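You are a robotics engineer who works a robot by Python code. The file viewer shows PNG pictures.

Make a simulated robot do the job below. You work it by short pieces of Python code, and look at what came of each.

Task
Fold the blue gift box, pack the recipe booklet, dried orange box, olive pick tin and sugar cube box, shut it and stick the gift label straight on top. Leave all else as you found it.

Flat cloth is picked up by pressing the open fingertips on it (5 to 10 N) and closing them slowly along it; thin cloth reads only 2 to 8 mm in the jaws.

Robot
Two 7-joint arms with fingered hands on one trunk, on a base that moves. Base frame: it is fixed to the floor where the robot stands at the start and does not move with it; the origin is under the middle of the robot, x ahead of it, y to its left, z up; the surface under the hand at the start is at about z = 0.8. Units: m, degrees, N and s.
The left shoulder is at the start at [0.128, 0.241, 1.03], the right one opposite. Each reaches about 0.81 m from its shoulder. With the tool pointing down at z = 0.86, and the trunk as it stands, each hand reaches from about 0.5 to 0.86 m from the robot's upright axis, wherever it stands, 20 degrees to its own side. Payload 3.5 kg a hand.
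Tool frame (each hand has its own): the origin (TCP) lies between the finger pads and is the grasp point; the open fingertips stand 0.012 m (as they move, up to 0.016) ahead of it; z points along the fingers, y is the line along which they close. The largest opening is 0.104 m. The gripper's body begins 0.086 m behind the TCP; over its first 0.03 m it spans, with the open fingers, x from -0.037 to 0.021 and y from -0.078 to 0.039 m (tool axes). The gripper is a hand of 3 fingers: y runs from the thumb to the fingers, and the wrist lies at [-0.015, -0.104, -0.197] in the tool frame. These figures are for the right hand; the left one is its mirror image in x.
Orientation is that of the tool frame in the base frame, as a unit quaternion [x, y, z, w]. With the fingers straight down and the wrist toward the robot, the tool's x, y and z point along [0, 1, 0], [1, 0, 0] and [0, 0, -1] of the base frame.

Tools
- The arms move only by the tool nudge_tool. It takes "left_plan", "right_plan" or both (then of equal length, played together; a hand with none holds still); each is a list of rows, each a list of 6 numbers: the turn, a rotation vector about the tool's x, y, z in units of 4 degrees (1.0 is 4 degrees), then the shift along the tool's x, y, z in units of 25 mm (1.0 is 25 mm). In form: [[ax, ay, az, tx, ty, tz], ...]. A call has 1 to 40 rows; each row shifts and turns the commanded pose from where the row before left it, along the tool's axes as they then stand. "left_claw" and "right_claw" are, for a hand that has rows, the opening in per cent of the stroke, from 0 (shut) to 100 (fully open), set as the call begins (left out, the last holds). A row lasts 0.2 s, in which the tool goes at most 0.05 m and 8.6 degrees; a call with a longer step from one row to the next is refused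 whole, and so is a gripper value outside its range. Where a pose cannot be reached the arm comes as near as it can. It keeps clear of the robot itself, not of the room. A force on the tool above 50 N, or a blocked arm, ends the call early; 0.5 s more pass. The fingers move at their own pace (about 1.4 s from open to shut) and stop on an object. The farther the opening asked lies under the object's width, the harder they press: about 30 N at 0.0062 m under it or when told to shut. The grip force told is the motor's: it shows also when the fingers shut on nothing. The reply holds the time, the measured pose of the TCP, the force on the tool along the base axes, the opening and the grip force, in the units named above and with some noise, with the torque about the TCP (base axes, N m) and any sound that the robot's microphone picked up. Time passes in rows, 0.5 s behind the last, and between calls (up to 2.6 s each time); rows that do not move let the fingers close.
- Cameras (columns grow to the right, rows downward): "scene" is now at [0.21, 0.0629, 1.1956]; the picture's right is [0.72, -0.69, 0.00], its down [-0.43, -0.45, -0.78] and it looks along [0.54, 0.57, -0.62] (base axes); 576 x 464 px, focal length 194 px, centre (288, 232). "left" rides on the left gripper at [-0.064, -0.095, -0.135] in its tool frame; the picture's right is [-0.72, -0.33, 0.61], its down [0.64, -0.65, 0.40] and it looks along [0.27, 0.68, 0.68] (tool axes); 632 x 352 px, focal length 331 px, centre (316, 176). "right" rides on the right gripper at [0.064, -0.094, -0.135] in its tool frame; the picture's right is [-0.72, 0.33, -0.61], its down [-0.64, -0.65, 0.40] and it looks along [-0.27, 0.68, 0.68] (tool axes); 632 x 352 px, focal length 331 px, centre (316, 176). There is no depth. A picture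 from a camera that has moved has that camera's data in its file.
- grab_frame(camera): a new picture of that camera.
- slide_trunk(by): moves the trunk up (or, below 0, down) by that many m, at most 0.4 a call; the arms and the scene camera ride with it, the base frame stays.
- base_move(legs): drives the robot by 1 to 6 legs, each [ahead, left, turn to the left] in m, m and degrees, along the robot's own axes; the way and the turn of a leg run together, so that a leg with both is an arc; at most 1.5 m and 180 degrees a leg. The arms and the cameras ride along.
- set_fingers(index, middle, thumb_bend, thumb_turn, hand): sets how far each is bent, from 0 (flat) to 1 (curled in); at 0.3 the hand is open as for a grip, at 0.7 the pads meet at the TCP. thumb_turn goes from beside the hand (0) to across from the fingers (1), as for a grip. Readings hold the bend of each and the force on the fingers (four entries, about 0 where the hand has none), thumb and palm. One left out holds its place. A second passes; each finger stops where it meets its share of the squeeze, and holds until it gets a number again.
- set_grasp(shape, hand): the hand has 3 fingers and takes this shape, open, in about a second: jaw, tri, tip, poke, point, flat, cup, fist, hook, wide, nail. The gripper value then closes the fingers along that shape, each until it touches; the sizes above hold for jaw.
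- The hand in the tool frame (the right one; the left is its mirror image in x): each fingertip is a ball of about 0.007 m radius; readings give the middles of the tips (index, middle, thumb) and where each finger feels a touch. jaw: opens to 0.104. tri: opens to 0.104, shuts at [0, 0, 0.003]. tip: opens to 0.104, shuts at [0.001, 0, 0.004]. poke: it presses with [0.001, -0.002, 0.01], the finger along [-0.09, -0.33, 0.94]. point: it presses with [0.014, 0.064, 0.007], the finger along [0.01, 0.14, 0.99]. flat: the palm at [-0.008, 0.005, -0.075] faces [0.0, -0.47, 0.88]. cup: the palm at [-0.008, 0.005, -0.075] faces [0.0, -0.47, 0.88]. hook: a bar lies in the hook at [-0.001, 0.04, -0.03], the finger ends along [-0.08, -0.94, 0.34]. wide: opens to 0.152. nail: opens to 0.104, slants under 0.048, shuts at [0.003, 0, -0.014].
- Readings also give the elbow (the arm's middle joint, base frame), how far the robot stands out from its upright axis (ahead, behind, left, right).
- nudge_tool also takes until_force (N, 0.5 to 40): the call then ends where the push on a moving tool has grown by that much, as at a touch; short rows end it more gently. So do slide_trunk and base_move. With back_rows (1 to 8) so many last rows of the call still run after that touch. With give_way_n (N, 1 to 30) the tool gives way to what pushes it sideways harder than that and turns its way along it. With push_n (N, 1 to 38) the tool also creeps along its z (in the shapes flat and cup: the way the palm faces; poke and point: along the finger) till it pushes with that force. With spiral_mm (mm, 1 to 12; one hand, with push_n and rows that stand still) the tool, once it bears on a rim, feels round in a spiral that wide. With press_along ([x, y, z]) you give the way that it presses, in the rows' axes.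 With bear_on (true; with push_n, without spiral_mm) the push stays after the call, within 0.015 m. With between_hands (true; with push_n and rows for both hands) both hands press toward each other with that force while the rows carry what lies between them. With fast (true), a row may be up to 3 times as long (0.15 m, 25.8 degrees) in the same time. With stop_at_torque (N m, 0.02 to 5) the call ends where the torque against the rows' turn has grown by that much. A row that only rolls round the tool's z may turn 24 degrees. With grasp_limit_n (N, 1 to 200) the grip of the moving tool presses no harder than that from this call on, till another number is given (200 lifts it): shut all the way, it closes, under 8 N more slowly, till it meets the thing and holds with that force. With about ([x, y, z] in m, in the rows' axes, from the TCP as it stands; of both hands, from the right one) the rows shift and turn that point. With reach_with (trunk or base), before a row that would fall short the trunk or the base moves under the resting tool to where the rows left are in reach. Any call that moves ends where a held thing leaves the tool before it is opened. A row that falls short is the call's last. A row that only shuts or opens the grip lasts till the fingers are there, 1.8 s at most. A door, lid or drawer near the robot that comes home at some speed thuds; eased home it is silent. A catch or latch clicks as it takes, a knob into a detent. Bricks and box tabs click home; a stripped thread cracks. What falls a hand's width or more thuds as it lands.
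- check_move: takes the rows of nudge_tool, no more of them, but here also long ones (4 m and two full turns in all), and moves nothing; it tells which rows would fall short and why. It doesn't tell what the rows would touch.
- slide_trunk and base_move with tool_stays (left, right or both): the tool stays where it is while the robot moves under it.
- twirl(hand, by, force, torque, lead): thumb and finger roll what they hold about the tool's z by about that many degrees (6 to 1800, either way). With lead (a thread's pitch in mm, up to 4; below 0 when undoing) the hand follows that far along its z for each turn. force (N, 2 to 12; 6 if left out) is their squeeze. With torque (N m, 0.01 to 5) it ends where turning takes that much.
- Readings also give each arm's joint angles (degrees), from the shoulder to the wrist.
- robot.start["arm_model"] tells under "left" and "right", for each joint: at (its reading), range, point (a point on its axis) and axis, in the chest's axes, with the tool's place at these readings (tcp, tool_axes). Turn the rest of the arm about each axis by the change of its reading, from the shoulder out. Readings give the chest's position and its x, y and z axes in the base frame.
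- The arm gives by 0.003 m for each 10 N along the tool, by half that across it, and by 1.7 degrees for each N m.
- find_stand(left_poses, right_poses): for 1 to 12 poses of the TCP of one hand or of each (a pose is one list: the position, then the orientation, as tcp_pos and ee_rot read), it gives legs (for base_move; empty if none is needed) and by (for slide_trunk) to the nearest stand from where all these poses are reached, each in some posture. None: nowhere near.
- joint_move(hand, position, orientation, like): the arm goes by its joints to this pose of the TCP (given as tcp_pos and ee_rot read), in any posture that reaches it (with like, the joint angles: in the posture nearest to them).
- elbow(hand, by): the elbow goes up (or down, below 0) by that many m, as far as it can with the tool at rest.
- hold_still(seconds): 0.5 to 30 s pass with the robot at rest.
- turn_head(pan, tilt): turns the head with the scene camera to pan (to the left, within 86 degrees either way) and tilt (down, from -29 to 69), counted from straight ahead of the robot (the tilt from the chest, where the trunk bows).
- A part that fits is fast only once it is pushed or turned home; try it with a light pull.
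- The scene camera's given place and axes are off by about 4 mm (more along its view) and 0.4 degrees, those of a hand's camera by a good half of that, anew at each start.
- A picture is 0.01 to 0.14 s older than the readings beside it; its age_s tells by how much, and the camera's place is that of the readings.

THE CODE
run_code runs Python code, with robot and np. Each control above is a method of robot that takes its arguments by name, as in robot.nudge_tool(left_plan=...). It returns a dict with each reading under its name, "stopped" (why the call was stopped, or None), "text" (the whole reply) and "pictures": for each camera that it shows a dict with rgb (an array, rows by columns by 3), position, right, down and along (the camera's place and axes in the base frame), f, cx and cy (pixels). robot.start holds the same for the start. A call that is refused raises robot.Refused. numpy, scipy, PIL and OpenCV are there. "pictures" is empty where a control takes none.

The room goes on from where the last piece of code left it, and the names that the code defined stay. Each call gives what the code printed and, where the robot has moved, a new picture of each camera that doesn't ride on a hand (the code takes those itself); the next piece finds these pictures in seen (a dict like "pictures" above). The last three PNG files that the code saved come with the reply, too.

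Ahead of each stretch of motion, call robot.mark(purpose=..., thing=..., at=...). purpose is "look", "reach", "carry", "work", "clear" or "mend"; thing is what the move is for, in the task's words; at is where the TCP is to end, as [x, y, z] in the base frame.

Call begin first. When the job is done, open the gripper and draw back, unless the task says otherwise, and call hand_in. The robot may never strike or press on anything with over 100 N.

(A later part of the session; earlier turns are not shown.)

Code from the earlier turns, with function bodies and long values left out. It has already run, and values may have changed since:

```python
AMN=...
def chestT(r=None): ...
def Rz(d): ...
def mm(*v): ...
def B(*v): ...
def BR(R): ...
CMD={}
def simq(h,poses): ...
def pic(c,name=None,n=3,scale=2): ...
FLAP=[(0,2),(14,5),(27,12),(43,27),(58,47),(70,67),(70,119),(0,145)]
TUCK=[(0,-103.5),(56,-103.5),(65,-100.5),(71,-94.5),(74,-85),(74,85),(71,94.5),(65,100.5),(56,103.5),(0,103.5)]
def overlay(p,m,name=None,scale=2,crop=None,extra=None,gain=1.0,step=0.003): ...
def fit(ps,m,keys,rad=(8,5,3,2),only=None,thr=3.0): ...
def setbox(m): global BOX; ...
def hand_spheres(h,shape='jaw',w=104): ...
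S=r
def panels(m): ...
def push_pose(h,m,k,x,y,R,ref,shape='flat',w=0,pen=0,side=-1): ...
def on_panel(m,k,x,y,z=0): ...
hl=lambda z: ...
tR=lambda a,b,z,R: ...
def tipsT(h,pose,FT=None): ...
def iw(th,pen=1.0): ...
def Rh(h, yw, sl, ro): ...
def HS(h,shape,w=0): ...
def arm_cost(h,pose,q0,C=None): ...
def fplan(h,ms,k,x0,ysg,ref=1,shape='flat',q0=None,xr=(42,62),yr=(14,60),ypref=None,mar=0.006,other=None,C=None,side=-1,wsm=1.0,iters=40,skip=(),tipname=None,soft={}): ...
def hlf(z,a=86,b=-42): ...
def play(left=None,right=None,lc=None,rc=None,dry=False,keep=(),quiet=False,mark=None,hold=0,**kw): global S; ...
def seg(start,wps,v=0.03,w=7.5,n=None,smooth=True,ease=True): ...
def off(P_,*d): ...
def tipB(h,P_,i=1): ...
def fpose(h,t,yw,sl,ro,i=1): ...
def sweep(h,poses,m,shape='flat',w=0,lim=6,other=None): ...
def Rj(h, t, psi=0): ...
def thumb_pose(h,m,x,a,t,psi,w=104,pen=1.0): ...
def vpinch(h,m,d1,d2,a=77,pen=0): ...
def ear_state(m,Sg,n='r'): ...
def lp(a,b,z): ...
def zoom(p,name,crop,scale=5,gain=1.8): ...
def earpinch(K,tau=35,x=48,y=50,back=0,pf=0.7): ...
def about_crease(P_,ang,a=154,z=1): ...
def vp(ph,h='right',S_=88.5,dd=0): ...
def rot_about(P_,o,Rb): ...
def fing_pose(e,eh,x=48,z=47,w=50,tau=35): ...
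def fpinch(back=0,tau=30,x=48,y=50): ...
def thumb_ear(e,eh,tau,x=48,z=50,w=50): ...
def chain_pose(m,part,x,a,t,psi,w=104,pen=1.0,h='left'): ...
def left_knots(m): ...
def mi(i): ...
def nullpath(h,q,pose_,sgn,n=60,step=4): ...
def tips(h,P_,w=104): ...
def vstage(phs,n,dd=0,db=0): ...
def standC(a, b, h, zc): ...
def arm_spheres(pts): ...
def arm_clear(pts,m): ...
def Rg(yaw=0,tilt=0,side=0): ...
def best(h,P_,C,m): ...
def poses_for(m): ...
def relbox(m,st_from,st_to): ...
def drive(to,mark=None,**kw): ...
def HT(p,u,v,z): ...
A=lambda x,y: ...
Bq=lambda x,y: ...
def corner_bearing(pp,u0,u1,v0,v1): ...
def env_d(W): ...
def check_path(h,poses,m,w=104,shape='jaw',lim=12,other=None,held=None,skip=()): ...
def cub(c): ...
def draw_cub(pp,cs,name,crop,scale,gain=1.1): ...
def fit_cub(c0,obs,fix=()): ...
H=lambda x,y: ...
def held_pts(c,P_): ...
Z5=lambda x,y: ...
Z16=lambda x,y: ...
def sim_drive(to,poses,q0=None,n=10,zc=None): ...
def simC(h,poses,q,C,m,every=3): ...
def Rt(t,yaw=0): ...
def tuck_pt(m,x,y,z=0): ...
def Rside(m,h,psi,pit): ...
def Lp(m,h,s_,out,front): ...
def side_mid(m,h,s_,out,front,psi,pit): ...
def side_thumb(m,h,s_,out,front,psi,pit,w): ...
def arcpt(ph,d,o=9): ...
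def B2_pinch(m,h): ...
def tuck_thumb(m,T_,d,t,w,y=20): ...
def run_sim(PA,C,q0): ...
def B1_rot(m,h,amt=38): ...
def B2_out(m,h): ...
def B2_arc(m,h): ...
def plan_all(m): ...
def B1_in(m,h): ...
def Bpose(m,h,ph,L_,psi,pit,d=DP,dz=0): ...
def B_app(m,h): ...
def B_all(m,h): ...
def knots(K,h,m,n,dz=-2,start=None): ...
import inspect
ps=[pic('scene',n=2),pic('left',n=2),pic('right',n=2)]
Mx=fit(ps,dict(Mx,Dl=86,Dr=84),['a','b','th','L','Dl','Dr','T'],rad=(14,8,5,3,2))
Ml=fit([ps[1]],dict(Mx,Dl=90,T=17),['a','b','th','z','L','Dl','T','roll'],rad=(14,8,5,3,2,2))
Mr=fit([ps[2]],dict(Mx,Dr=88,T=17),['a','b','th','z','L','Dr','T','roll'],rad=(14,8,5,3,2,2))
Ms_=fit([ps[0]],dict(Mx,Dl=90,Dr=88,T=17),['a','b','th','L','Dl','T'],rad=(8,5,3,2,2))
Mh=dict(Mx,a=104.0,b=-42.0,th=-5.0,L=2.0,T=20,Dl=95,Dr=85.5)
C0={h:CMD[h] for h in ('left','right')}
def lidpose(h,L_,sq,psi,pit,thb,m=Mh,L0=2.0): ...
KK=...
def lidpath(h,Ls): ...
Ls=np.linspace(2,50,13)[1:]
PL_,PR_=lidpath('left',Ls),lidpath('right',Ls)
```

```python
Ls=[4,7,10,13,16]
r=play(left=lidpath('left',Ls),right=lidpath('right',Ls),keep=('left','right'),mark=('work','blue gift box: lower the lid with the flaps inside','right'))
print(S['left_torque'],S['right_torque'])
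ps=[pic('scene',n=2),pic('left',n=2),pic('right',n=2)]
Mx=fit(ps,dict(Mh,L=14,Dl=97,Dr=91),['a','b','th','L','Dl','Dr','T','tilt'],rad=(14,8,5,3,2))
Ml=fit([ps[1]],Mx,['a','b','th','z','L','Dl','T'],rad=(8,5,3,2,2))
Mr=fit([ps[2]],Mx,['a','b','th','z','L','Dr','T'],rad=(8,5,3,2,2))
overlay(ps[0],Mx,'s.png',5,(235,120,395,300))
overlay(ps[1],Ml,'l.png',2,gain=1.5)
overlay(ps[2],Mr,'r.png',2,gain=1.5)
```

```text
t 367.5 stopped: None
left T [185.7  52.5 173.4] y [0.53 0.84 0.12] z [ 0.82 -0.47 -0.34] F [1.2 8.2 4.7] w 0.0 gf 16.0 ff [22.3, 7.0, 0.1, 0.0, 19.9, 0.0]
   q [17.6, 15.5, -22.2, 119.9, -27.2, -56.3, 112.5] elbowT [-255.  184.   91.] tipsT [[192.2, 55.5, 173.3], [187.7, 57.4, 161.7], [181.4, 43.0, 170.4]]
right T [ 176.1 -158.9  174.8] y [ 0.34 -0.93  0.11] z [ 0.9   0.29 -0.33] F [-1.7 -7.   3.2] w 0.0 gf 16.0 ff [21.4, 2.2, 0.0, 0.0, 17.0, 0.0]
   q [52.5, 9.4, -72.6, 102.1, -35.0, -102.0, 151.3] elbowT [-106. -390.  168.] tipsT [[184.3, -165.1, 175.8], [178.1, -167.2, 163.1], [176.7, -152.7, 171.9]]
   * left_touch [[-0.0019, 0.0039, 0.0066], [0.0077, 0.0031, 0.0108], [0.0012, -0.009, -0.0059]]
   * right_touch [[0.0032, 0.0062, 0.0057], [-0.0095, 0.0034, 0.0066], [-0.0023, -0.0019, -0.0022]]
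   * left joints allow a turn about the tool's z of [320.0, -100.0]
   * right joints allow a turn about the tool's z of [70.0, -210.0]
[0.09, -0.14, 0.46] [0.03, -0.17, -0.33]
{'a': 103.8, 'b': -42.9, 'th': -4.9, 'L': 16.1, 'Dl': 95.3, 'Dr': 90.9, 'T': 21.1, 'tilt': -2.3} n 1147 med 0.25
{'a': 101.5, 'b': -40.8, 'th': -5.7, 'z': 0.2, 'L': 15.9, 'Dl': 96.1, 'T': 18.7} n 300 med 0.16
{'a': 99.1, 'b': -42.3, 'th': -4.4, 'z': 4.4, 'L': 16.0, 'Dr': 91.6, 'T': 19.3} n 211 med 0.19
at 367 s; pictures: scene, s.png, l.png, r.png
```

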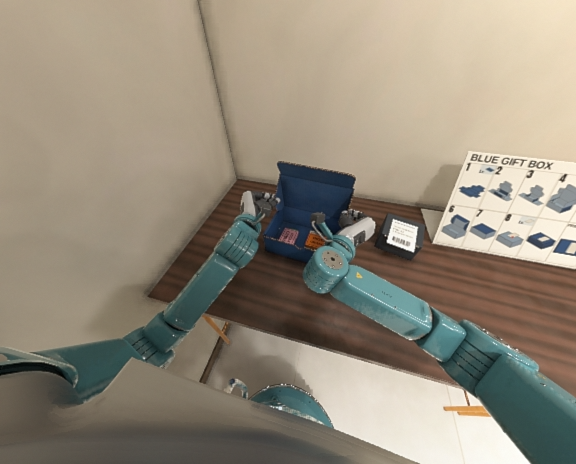

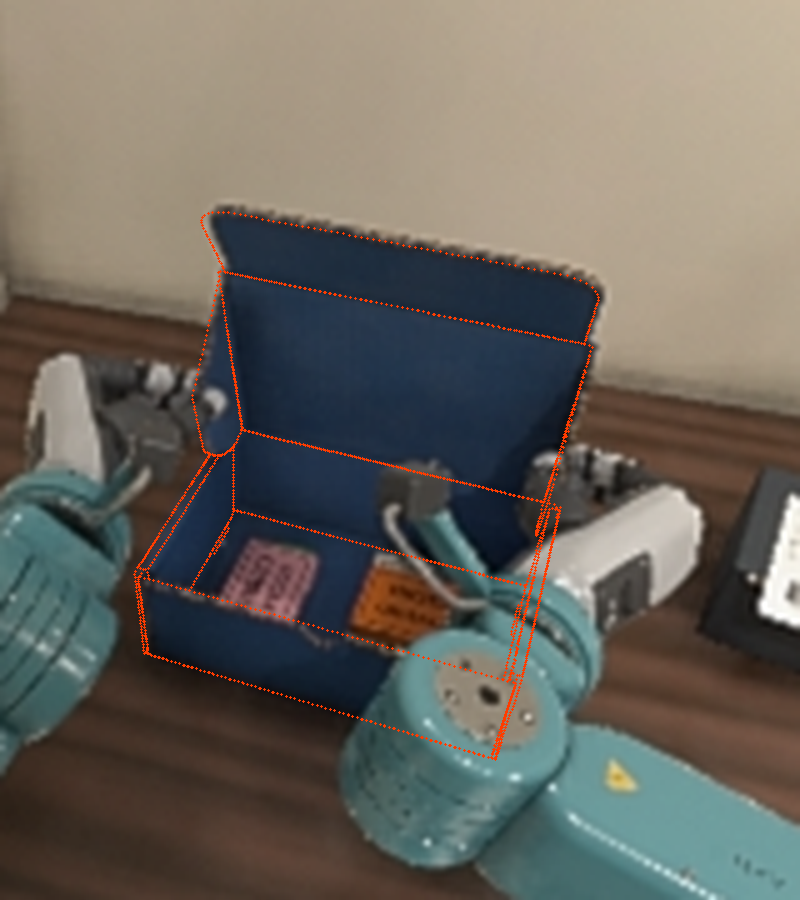

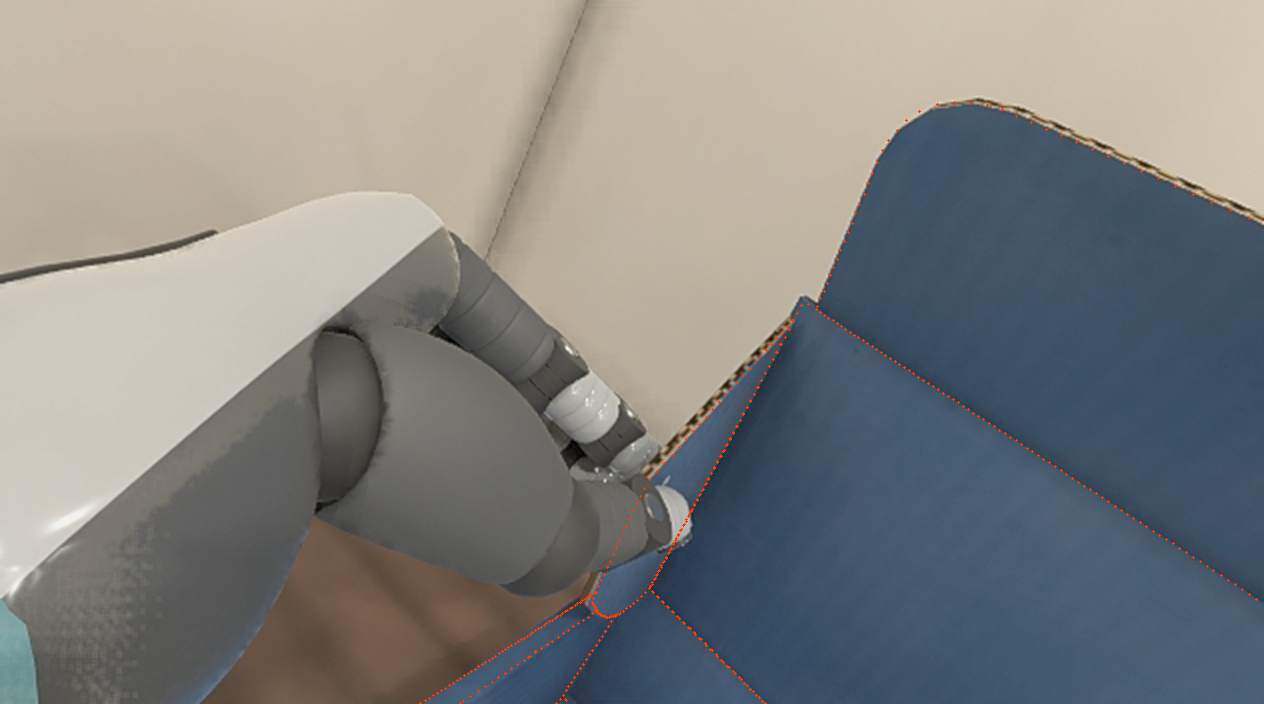

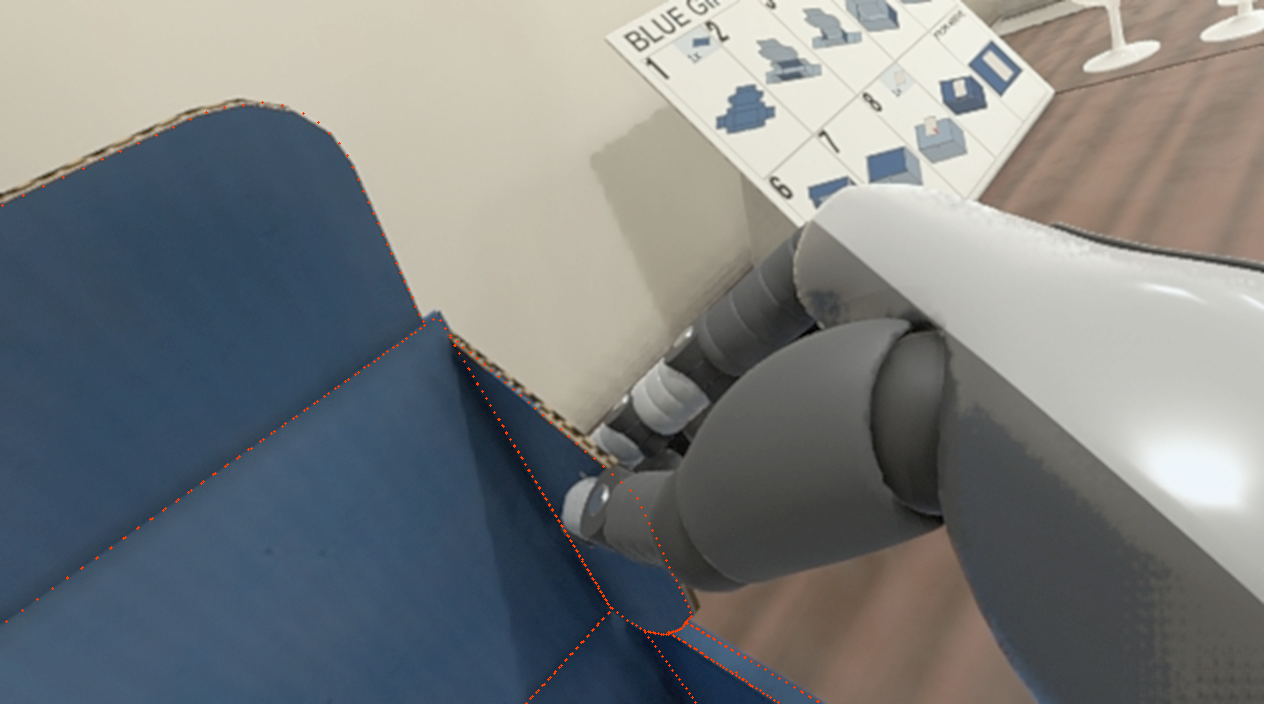

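```python
Ls=np.linspace(16,50,10)[1:]
r=play(left=lidpath('left',Ls),right=lidpath('right',Ls),keep=('left','right'),until_force=14,mark=('work','blue gift box: lower the lid with the flaps inside','right'))
print(S['left_torque'],S['right_torque'])
ps=[pic('scene',n=2),pic('left',n=2),pic('right',n=2)]
Mx=fit(ps,dict(Mh,L=49,Dl=95,Dr=92),['a','b','th','L','Dl','Dr','T'],rad=(14,8,5,3,2))
overlay(ps[0],Mx,'s.png',5,(235,150,395,300))
overlay(ps[1],Mx,'l.png',2,gain=1.5)
overlay(ps[2],Mx,'r.png',2,gain=1.5)
```

```text
t 370.9 stopped: None
left T [149.9  57.5 110.9] y [0.43 0.8  0.41] z [ 0.9  -0.38 -0.21] F [1.9 6.8 2. ] w 0.0 gf 15.9 ff [25.8, 2.0, 0.0, 0.1, 20.6, 0.0]
   q [3.1, 12.4, -22.3, 109.2, -75.1, -35.7, 142.9] elbowT [-327.  169.   80.] tipsT [[157.9, 58.9, 117.0], [151.2, 61.1, 101.3], [148.9, 48.1, 108.0]]
right T [ 135.3 -158.8  115.6] y [ 0.27 -0.89  0.38] z [ 0.96  0.2  -0.21] F [-0.7 -7.9 -0.2] w 0.0 gf 16.0 ff [25.8, 0.1, 0.0, 0.1, 18.3, 0.0]
   q [40.6, 7.6, -78.4, 91.0, -61.0, -98.9, 153.3] elbowT [-160. -378.  123.] tipsT [[144.0, -160.6, 128.3], [135.9, -164.4, 106.6], [137.6, -149.3, 115.3]]
   * left_touch [[-0.0075, 0.0043, 0.0069], [0.0064, -0.003, 0.0094], [-0.0002, -0.0079, -0.0026]]
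   * right_touch [[0.0129, 0.0057, 0.0058], None, [0.0023, -0.0053, -0.0018]]
   * left joints allow a turn about the tool's z of [300.0, -60.0]
   * right joints allow a turn about the tool's z of [60.0, -350.0]
[-0.19, -0.01, 0.35] [0.3, -0.04, -0.25]
{'a': 104.7, 'b': -44.0, 'th': -4.5, 'L': 46.6, 'Dl': 97.9, 'Dr': 93.2, 'T': 20.4} n 752 med 0.25
at 371 s; pictures: scene, s.png, l.png, r.png
```

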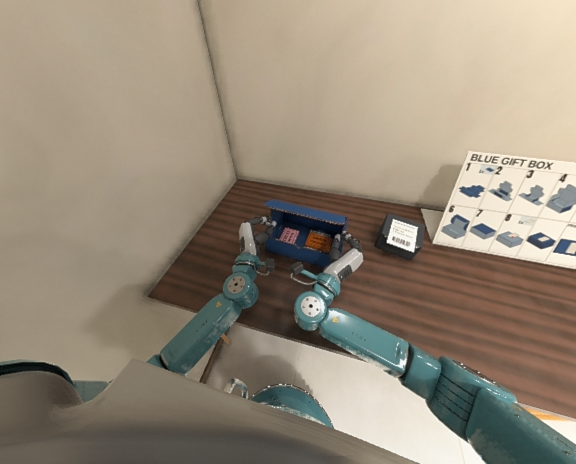

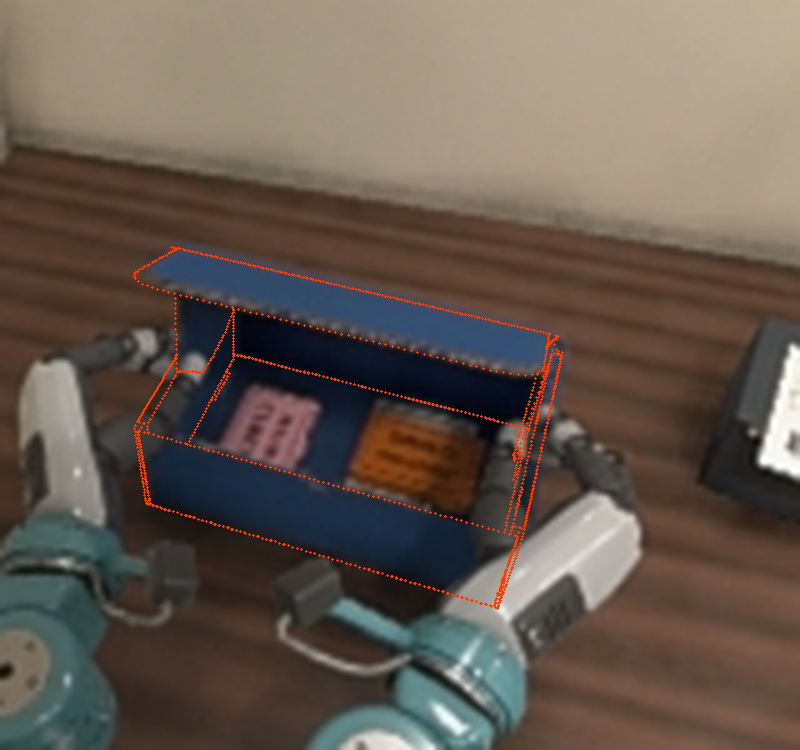

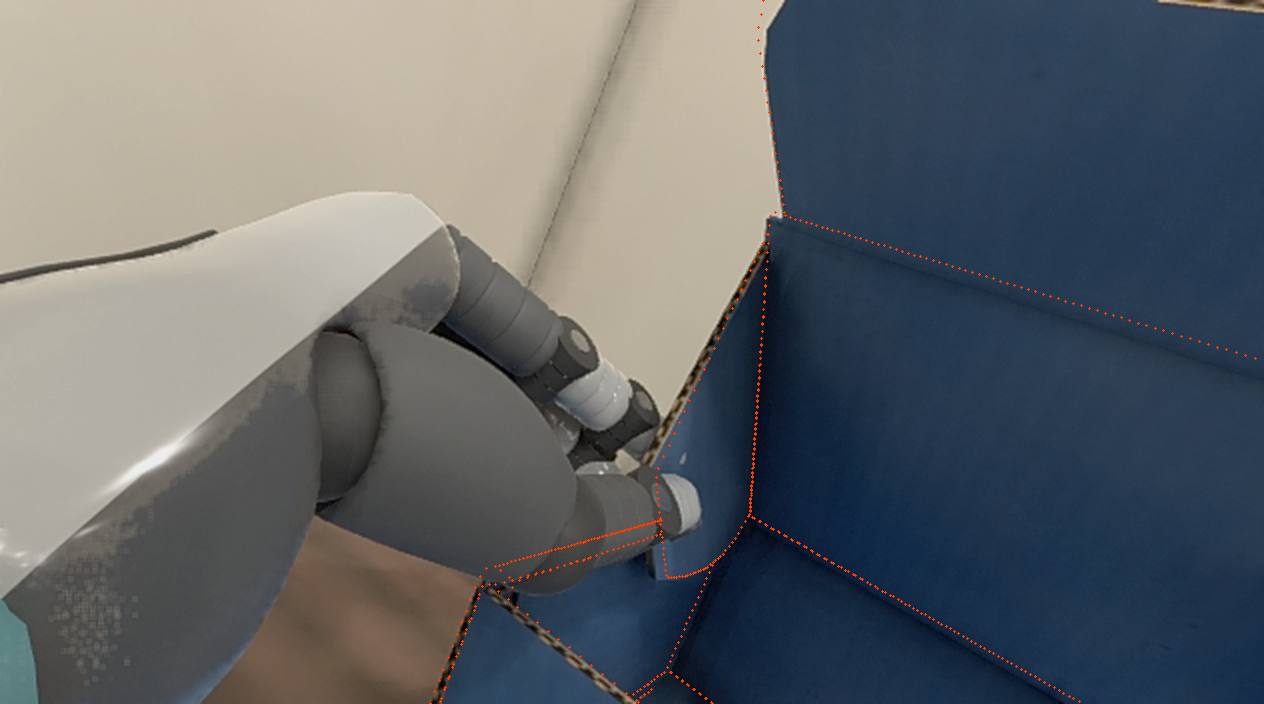

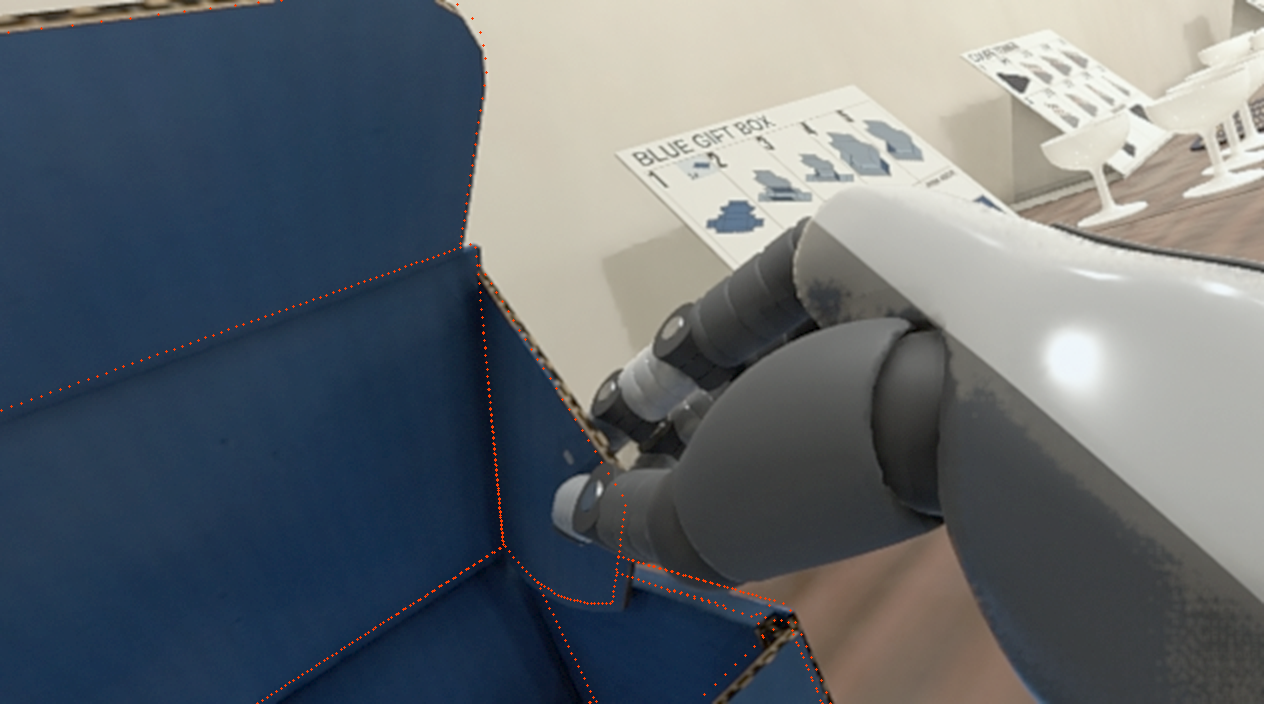

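```python
print(AMN['left']['rg'],AMN['right']['rg'])
M=dict(Mx); setbox(M) if False else None
ex=Rz(M['th'])@np.array([1.,0,0]); ey=Rz(M['th'])@np.array([0,1.,0])
for h,sq in (('left',11),('right',-7)):
    P0=(CMD[h][0]+ey*sq/1000,CMD[h][1])
    W=[P0,(P0[0]-ex*0.022+mm(0,0,4),P0[1]),(P0[0]-ex*0.06+ey*np.sign(sq)*0.012+mm(0,0,12),P0[1])]
    for L_ in (47,36):
        print(h,L_); check_path(h,W,dict(M,L=L_,Dl=89.5,Dr=89.5),w=28,lim=10)
```

```text
[[ -66.  170.]
 [ -23.  147.]
 [-147.  147.]
 [   2.  144.]
 [-164.  164.]
 [-115.  115.]
 [-172.  172.]] [[ -66.  170.]
 [ -23.  147.]
 [-147.  147.]
 [   2.  144.]
 [-164.  164.]
 [-115.  115.]
 [-172.  172.]]
left 47
left model: err 0.0000 q [ -8.  18. -20. 121. -74. -36. 143.] elbow [-385.  199.   93.] wrist [-132.   80.  108.]
  0 [150.  62. 111.] {'Dl-indextip': 6}
  1 [128.  64. 115.] {'Dl-indextip': 5}
left 36
left model: err 0.0000 q [ -8.  18. -20. 121. -74. -36. 143.] elbow [-385.  199.   93.] wrist [-132.   80.  108.]
  0 [150.  62. 111.] {'Dl-indextip': 5}
  1 [128.  64. 115.] {'Dl-indextip': 8}
right 47
right model: err 0.0000 q [  36.   12.  -82.  104.  -67. -105.  147.] elbow [-185. -400.  112.] wrist [-144. -123.  115.]
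  0 [ 136. -159.  116.] {'Dr-thumbtip': 6}
  1 [ 114. -157.  120.] {'Dr-thumbtip': 8}
right 36
right model: err 0.0000 q [  36.   12.  -82.  104.  -67. -105.  147.] elbow [-185. -400.  112.] wrist [-144. -123.  115.]
  0 [ 136. -159.  116.] {'Dr-indextip': 9}
  1 [ 114. -157.  120.] {'Dr-indextip': 9}
at 371 s; pictures: none, as the robot has not moved
```

```python
W={}
for h,sq in (('left',10),('right',-7)):
    W[h]=(CMD[h][0]+ey*sq/1000,CMD[h][1])
mid=lambda h:((CMD[h][0]+W[h][0])/2,W[h][1])
r=play(left=[mid('left'),W['left']],right=[mid('right'),W['right']],keep=('left','right'),mark=('clear','blue gift box: let go of the side flaps','right'))
PP={}
for h,sg in (('left',1),('right',-1)):
    P0=W[h]
    PP[h]=[P0,P0,P0]+seg(P0,[(P0[0]-ex*0.022+mm(0,0,4),P0[1]),(P0[0]-ex*0.06+ey*sg*0.016+mm(0,0,14),P0[1])],n=4)
r=play(left=PP['left'],right=PP['right'],lc=27,rc=27,grasp_limit_n=200,keep=('left','right'),mark=('clear','blue gift box: let go of the side flaps','right'))
ps=[pic('scene',n=2),pic('left',n=2),pic('right',n=2)]
Mx=fit(ps,dict(M,L=42,Dl=89.5,Dr=89.5),['a','b','th','L','T'],rad=(20,14,8,5,3,2))
overlay(ps[0],Mx,'s.png',5,(235,150,395,300))
overlay(ps[1],Mx,'l.png',2,gain=1.5)
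overlay(ps[2],Mx,'r.png',2,gain=1.5)
```

```text
t 372.4 stopped: None
left T [149.5  62.8 110.5] y [0.44 0.8  0.41] z [ 0.9  -0.39 -0.22] F [0.1 1.4 2. ] w 0.0 gf 16.0 ff [13.6, 5.9, 0.1, 0.0, 17.9, 0.1]
   q [3.0, 13.5, -21.5, 109.5, -73.4, -34.7, 142.5] elbowT [-330.  174.   81.] tipsT [[156.6, 63.2, 116.8], [150.1, 66.1, 101.5], [147.7, 52.8, 106.5]]
right T [ 135.2 -160.4  117.9] y [ 0.28 -0.88  0.39] z [ 0.96  0.21 -0.21] F [0.4 0.1 3.2] w 0.0 gf 16.1 ff [19.0, 0.6, 0.1, 0.0, 19.3, 0.1]
   q [40.5, 8.7, -78.5, 92.2, -61.1, -98.1, 153.0] elbowT [-161. -383.  125.] tipsT [[143.2, -164.4, 126.8], [135.2, -167.0, 109.8], [136.8, -151.6, 114.3]]
   * left_touch [[-0.0067, 0.0034, 0.006], [0.0063, -0.0049, 0.009], [0.0015, -0.0069, 0.0006]]
   * right_touch [[0.0084, 0.0058, 0.0067], [-0.0064, -0.0018, 0.0053], [-0.0006, -0.0048, -0.001]]
   * left joints allow a turn about the tool's z of [300.0, -80.0]
   * right joints allow a turn about the tool's z of [60.0, -350.0]
t 375.3 stopped: None
left T [ 91.6  82.1 123.2] y [0.45 0.79 0.41] z [ 0.89 -0.39 -0.22] F [ 0.6 -0.2  1.3] w 0.0295 gf 0.0 ff [0.1, 0.0, 0.1, 0.0, 0.1, 0.0]
   q [-8.5, 18.5, -19.2, 122.1, -72.9, -35.3, 142.2] elbowT [-385.  199.   93.] tipsT [[105.0, 94.1, 136.8], [104.2, 102.3, 121.7], [84.6, 63.5, 113.6]]
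right T [  74.1 -171.   129.1] y [ 0.28 -0.88  0.39] z [ 0.95  0.21 -0.21] F [-0.4  0.5 -0.9] w 0.027 gf 0.0 ff [0.1, 0.0, 0.0, 0.1, 0.0, 0.0]
   q [30.6, 11.7, -76.5, 105.7, -71.1, -99.7, 144.2] elbowT [-206. -400.  100.] tipsT [[84.8, -186.1, 141.2], [82.8, -193.9, 127.4], [70.7, -151.4, 119.8]]
   * left joints allow a turn about the tool's z of [190.0, -90.0]
   * right joints allow a turn about the tool's z of [70.0, -340.0]
{'a': 103.9, 'b': -43.5, 'th': -5.2, 'L': 27.6, 'T': 71.5} n 1213 med 0.43
at 375 s; pictures: scene, s.png, l.png, r.png
```

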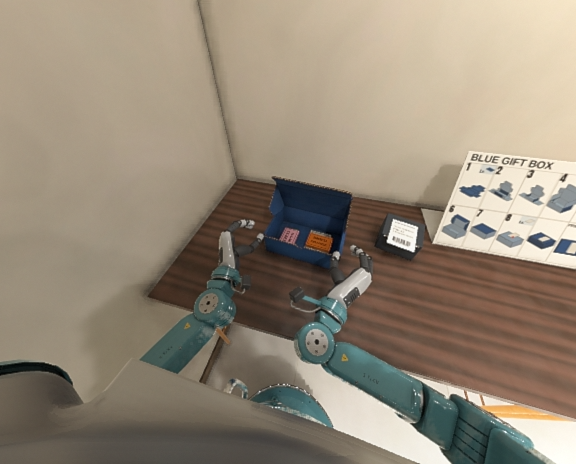

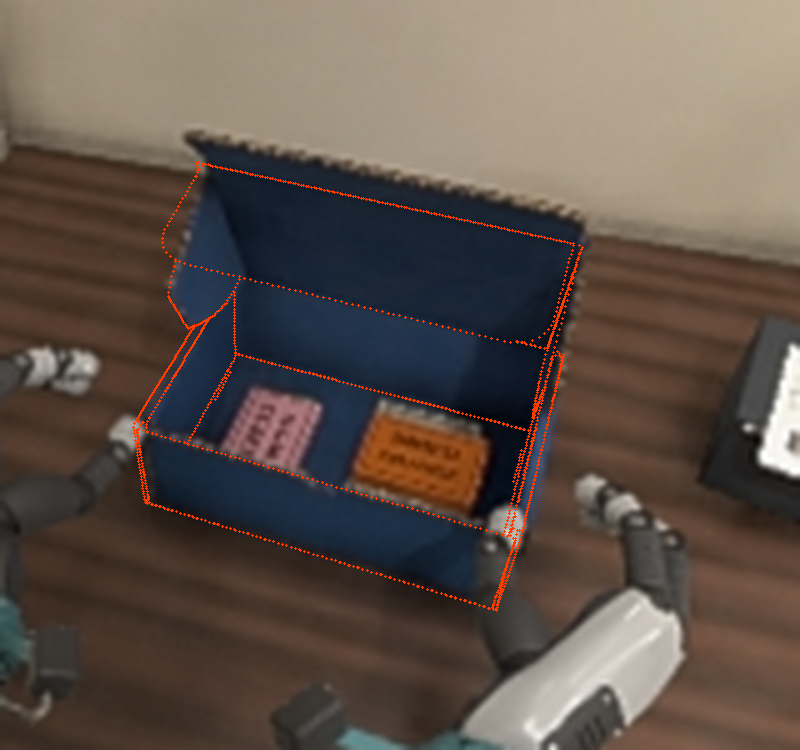

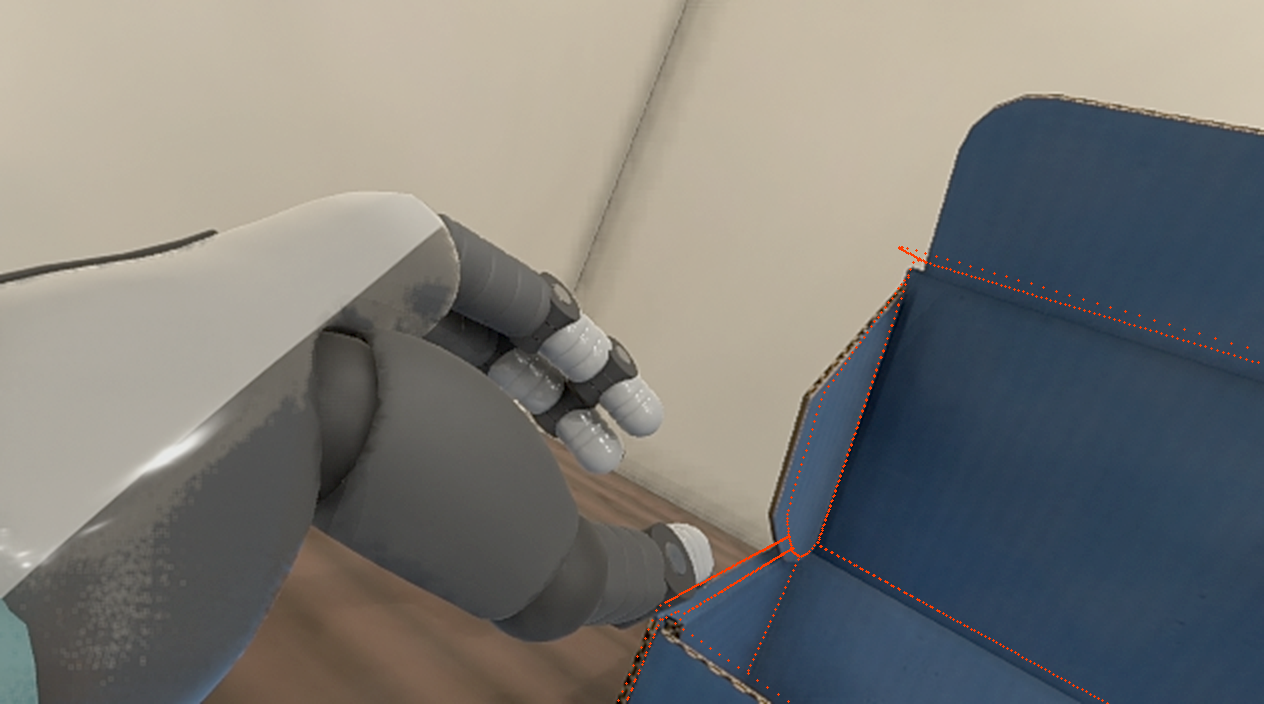

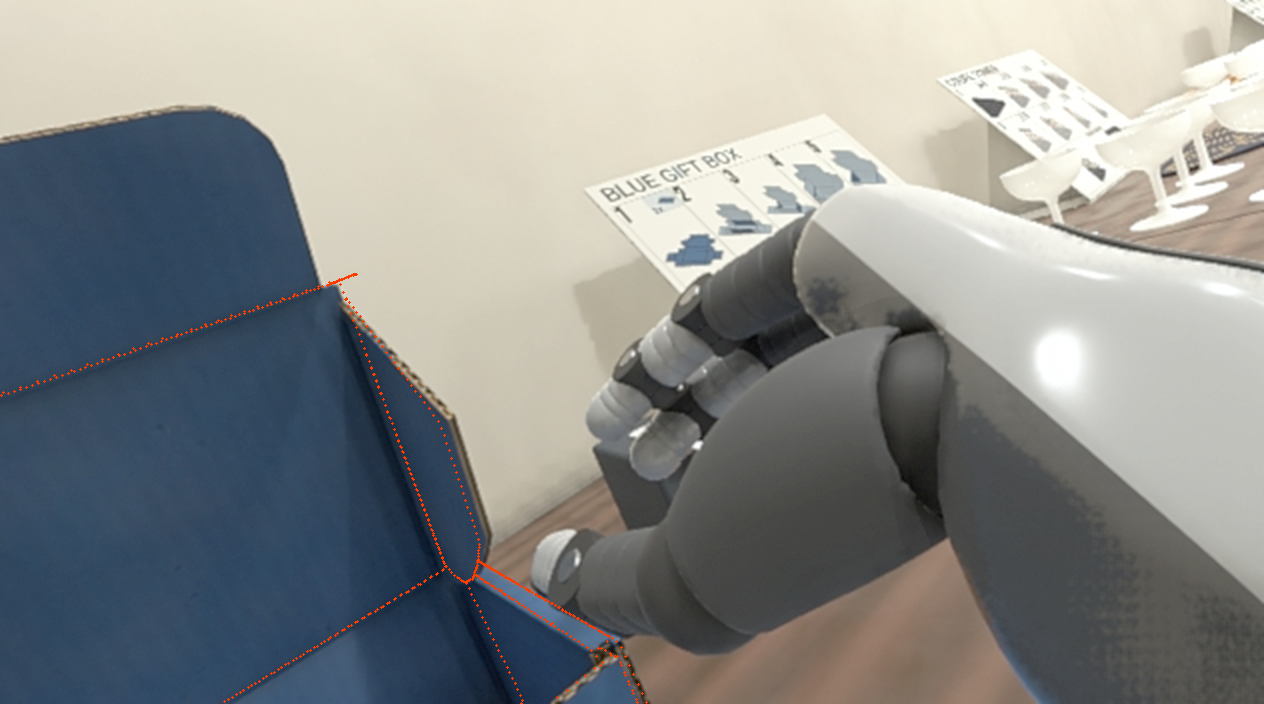

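```python
ps=[pic('scene',n=2),pic('left',n=2),pic('right',n=2)]
Mx=fit(ps,dict(Mx,T=20,Dl=87,Dr=87),['a','b','th','L','T','Dl','Dr'],rad=(14,8,5,3,2))
Ml=fit([ps[1]],Mx,['a','b','th','z','L','Dl','T'],rad=(8,5,3,2,2))
Mr=fit([ps[2]],Mx,['a','b','th','z','L','Dr','T'],rad=(8,5,3,2,2))
overlay(ps[0],Mx,'s.png',6,(245,160,385,290),gain=1.5)
zoom(ps[1],'l.png',(320,190,470,352),7,1.8)
zoom(ps[2],'r.png',(180,190,330,352),7,2.0)
```

```text
{'a': 104.3, 'b': -43.0, 'th': -5.0, 'L': 22.7, 'T': 33.5, 'Dl': 85.2, 'Dr': 84.9} n 1448 med 0.31
{'a': 112.9, 'b': -41.8, 'th': -5.5, 'z': -7.8, 'L': 26.3, 'Dl': 86.3, 'T': 5.2} n 370 med 0.27
{'a': 109.8, 'b': -46.6, 'th': -3.6, 'z': -4.2, 'L': 26.3, 'Dr': 86.4, 'T': 8.9} n 325 med 0.25
at 375 s; pictures: s.png, l.png, r.png
```

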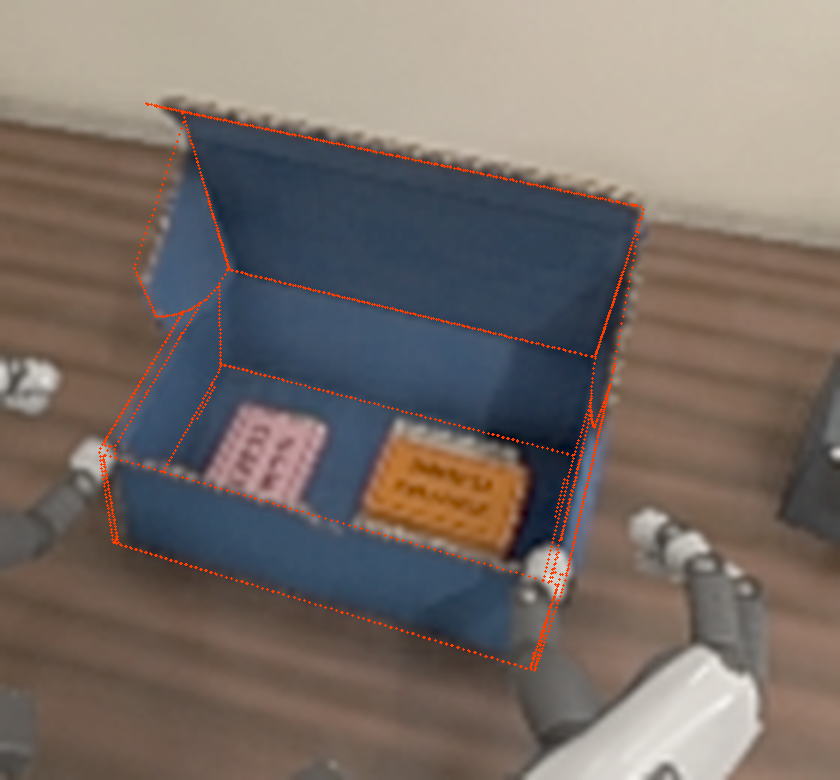

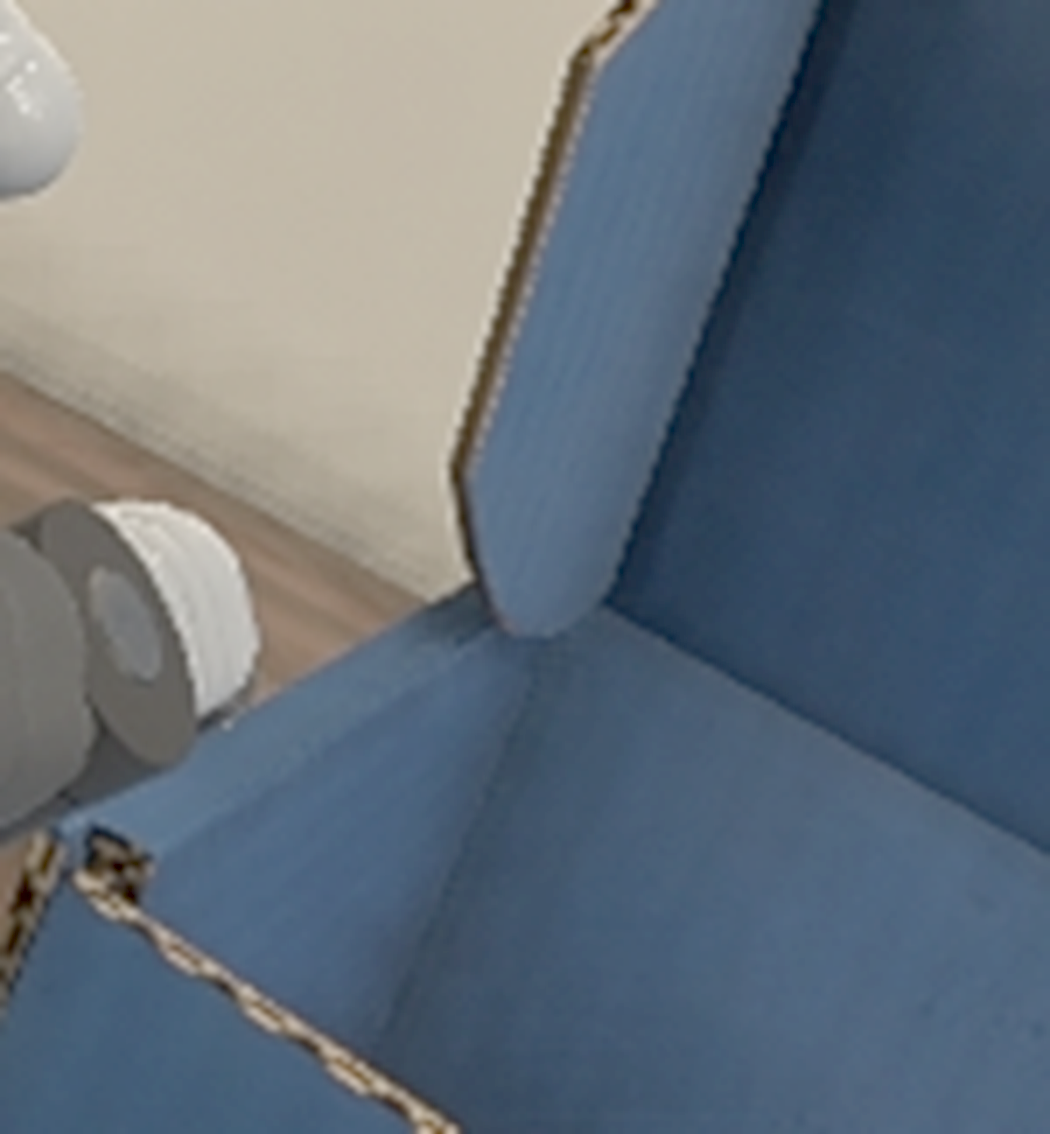

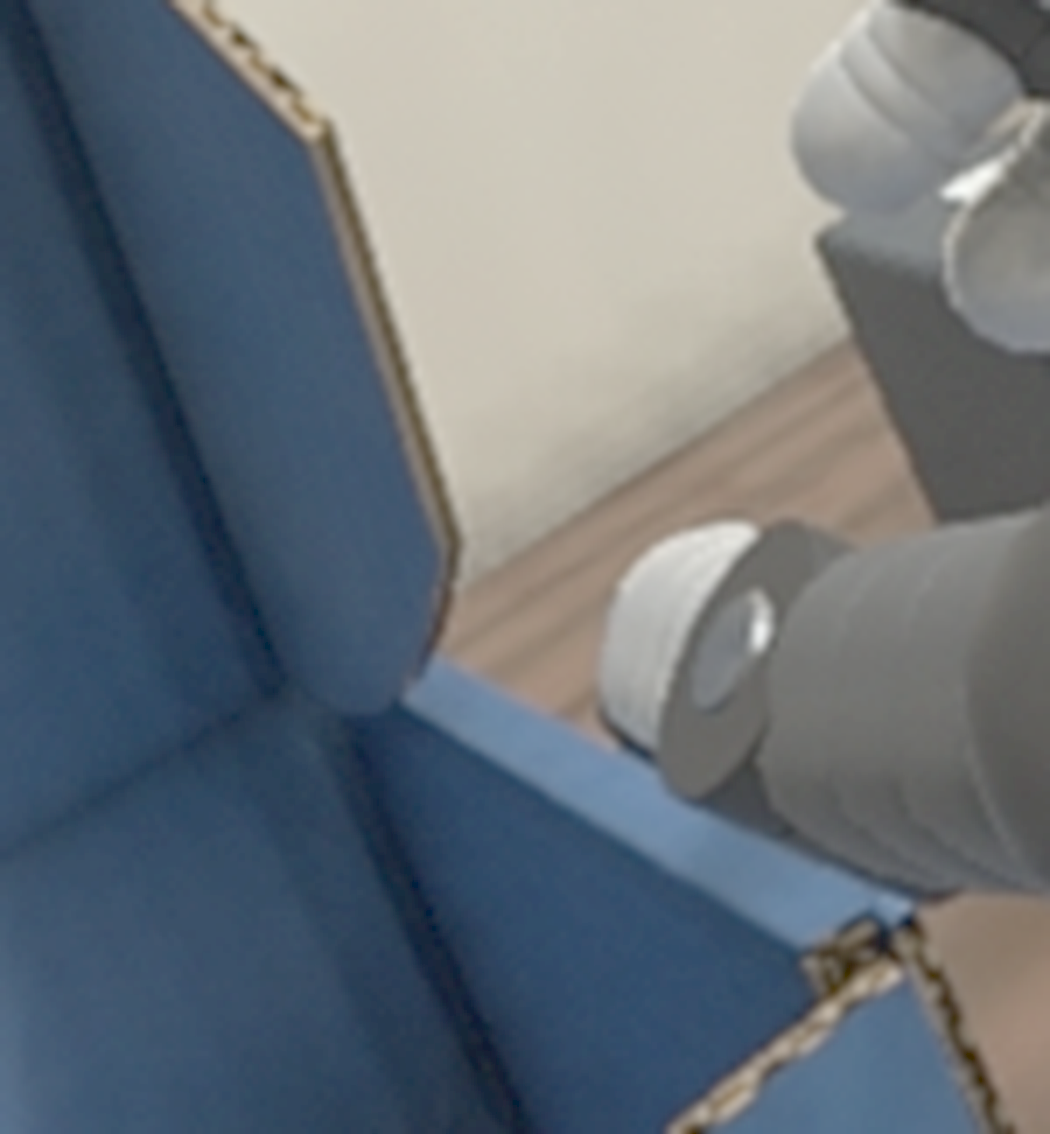

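```python
ps=[pic('scene',n=3),pic('left',n=2),pic('right',n=2)]
Mx=fit(ps,dict(Mx,L=26.3,T=19,Dl=86.3,Dr=86.3),['a','b','th','L','T'],rad=(4,3,2,2))
overlay(ps[0],Mx,'s.png',6,(245,160,385,290),gain=1.5)
overlay(ps[1],Mx,'l.png',2,gain=1.5)
overlay(ps[2],Mx,'r.png',2,gain=1.5)
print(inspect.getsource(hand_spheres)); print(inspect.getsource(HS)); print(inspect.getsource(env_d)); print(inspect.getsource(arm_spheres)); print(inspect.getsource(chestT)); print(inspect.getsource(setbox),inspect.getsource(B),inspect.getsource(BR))
```

```text
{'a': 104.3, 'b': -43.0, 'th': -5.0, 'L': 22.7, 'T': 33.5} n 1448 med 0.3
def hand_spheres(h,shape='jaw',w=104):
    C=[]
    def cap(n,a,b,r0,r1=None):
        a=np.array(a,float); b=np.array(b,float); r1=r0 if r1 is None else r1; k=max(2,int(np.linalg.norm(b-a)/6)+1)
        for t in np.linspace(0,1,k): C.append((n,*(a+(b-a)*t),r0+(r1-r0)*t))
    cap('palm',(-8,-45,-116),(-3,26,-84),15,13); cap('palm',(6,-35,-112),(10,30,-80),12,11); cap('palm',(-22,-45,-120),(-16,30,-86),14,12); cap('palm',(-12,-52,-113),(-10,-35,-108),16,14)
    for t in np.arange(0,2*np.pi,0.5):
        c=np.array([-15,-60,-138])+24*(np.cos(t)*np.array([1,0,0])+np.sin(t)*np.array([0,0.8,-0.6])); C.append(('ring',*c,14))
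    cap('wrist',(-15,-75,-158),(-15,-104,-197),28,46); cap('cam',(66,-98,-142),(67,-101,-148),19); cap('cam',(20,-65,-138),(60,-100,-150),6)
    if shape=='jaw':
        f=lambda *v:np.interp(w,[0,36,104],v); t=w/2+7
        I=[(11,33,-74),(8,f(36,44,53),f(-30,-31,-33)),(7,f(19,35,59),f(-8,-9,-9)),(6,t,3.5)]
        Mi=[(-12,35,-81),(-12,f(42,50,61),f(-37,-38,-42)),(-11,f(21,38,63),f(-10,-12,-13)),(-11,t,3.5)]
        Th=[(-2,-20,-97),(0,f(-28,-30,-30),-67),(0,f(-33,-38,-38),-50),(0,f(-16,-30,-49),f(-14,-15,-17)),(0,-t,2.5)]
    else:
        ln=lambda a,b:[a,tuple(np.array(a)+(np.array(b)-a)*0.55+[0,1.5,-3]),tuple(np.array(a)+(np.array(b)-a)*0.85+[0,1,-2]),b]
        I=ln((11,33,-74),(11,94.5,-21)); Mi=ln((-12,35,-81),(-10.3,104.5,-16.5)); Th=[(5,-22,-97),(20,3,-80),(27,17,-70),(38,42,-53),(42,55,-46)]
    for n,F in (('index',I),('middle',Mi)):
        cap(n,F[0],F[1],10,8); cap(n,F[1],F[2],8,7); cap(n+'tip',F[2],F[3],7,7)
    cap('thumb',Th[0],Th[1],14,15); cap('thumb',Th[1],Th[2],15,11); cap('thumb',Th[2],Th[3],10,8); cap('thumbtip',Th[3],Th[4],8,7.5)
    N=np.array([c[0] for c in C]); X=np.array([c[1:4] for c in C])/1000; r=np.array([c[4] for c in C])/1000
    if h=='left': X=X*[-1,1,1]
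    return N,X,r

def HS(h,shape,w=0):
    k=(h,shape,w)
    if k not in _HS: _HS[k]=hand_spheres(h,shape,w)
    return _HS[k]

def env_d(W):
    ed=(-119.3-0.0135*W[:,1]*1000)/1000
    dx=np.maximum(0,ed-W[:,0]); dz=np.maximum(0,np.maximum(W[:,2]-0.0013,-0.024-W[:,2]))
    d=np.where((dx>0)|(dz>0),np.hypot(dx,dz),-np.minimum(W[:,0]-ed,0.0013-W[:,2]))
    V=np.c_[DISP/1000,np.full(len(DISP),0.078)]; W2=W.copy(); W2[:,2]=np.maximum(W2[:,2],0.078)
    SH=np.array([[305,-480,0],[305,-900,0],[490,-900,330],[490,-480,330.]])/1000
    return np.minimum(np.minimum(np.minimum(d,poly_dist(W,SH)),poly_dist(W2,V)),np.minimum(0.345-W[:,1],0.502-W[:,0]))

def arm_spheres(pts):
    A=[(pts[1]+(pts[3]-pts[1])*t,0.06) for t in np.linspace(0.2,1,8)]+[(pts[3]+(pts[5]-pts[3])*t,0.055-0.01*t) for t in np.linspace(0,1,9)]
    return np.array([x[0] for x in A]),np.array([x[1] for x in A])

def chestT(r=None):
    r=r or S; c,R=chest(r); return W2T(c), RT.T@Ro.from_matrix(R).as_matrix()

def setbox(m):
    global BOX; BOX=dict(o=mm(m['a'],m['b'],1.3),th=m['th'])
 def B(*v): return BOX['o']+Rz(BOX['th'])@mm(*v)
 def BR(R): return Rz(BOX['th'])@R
at 375 s; pictures: s.png, l.png, r.png
```

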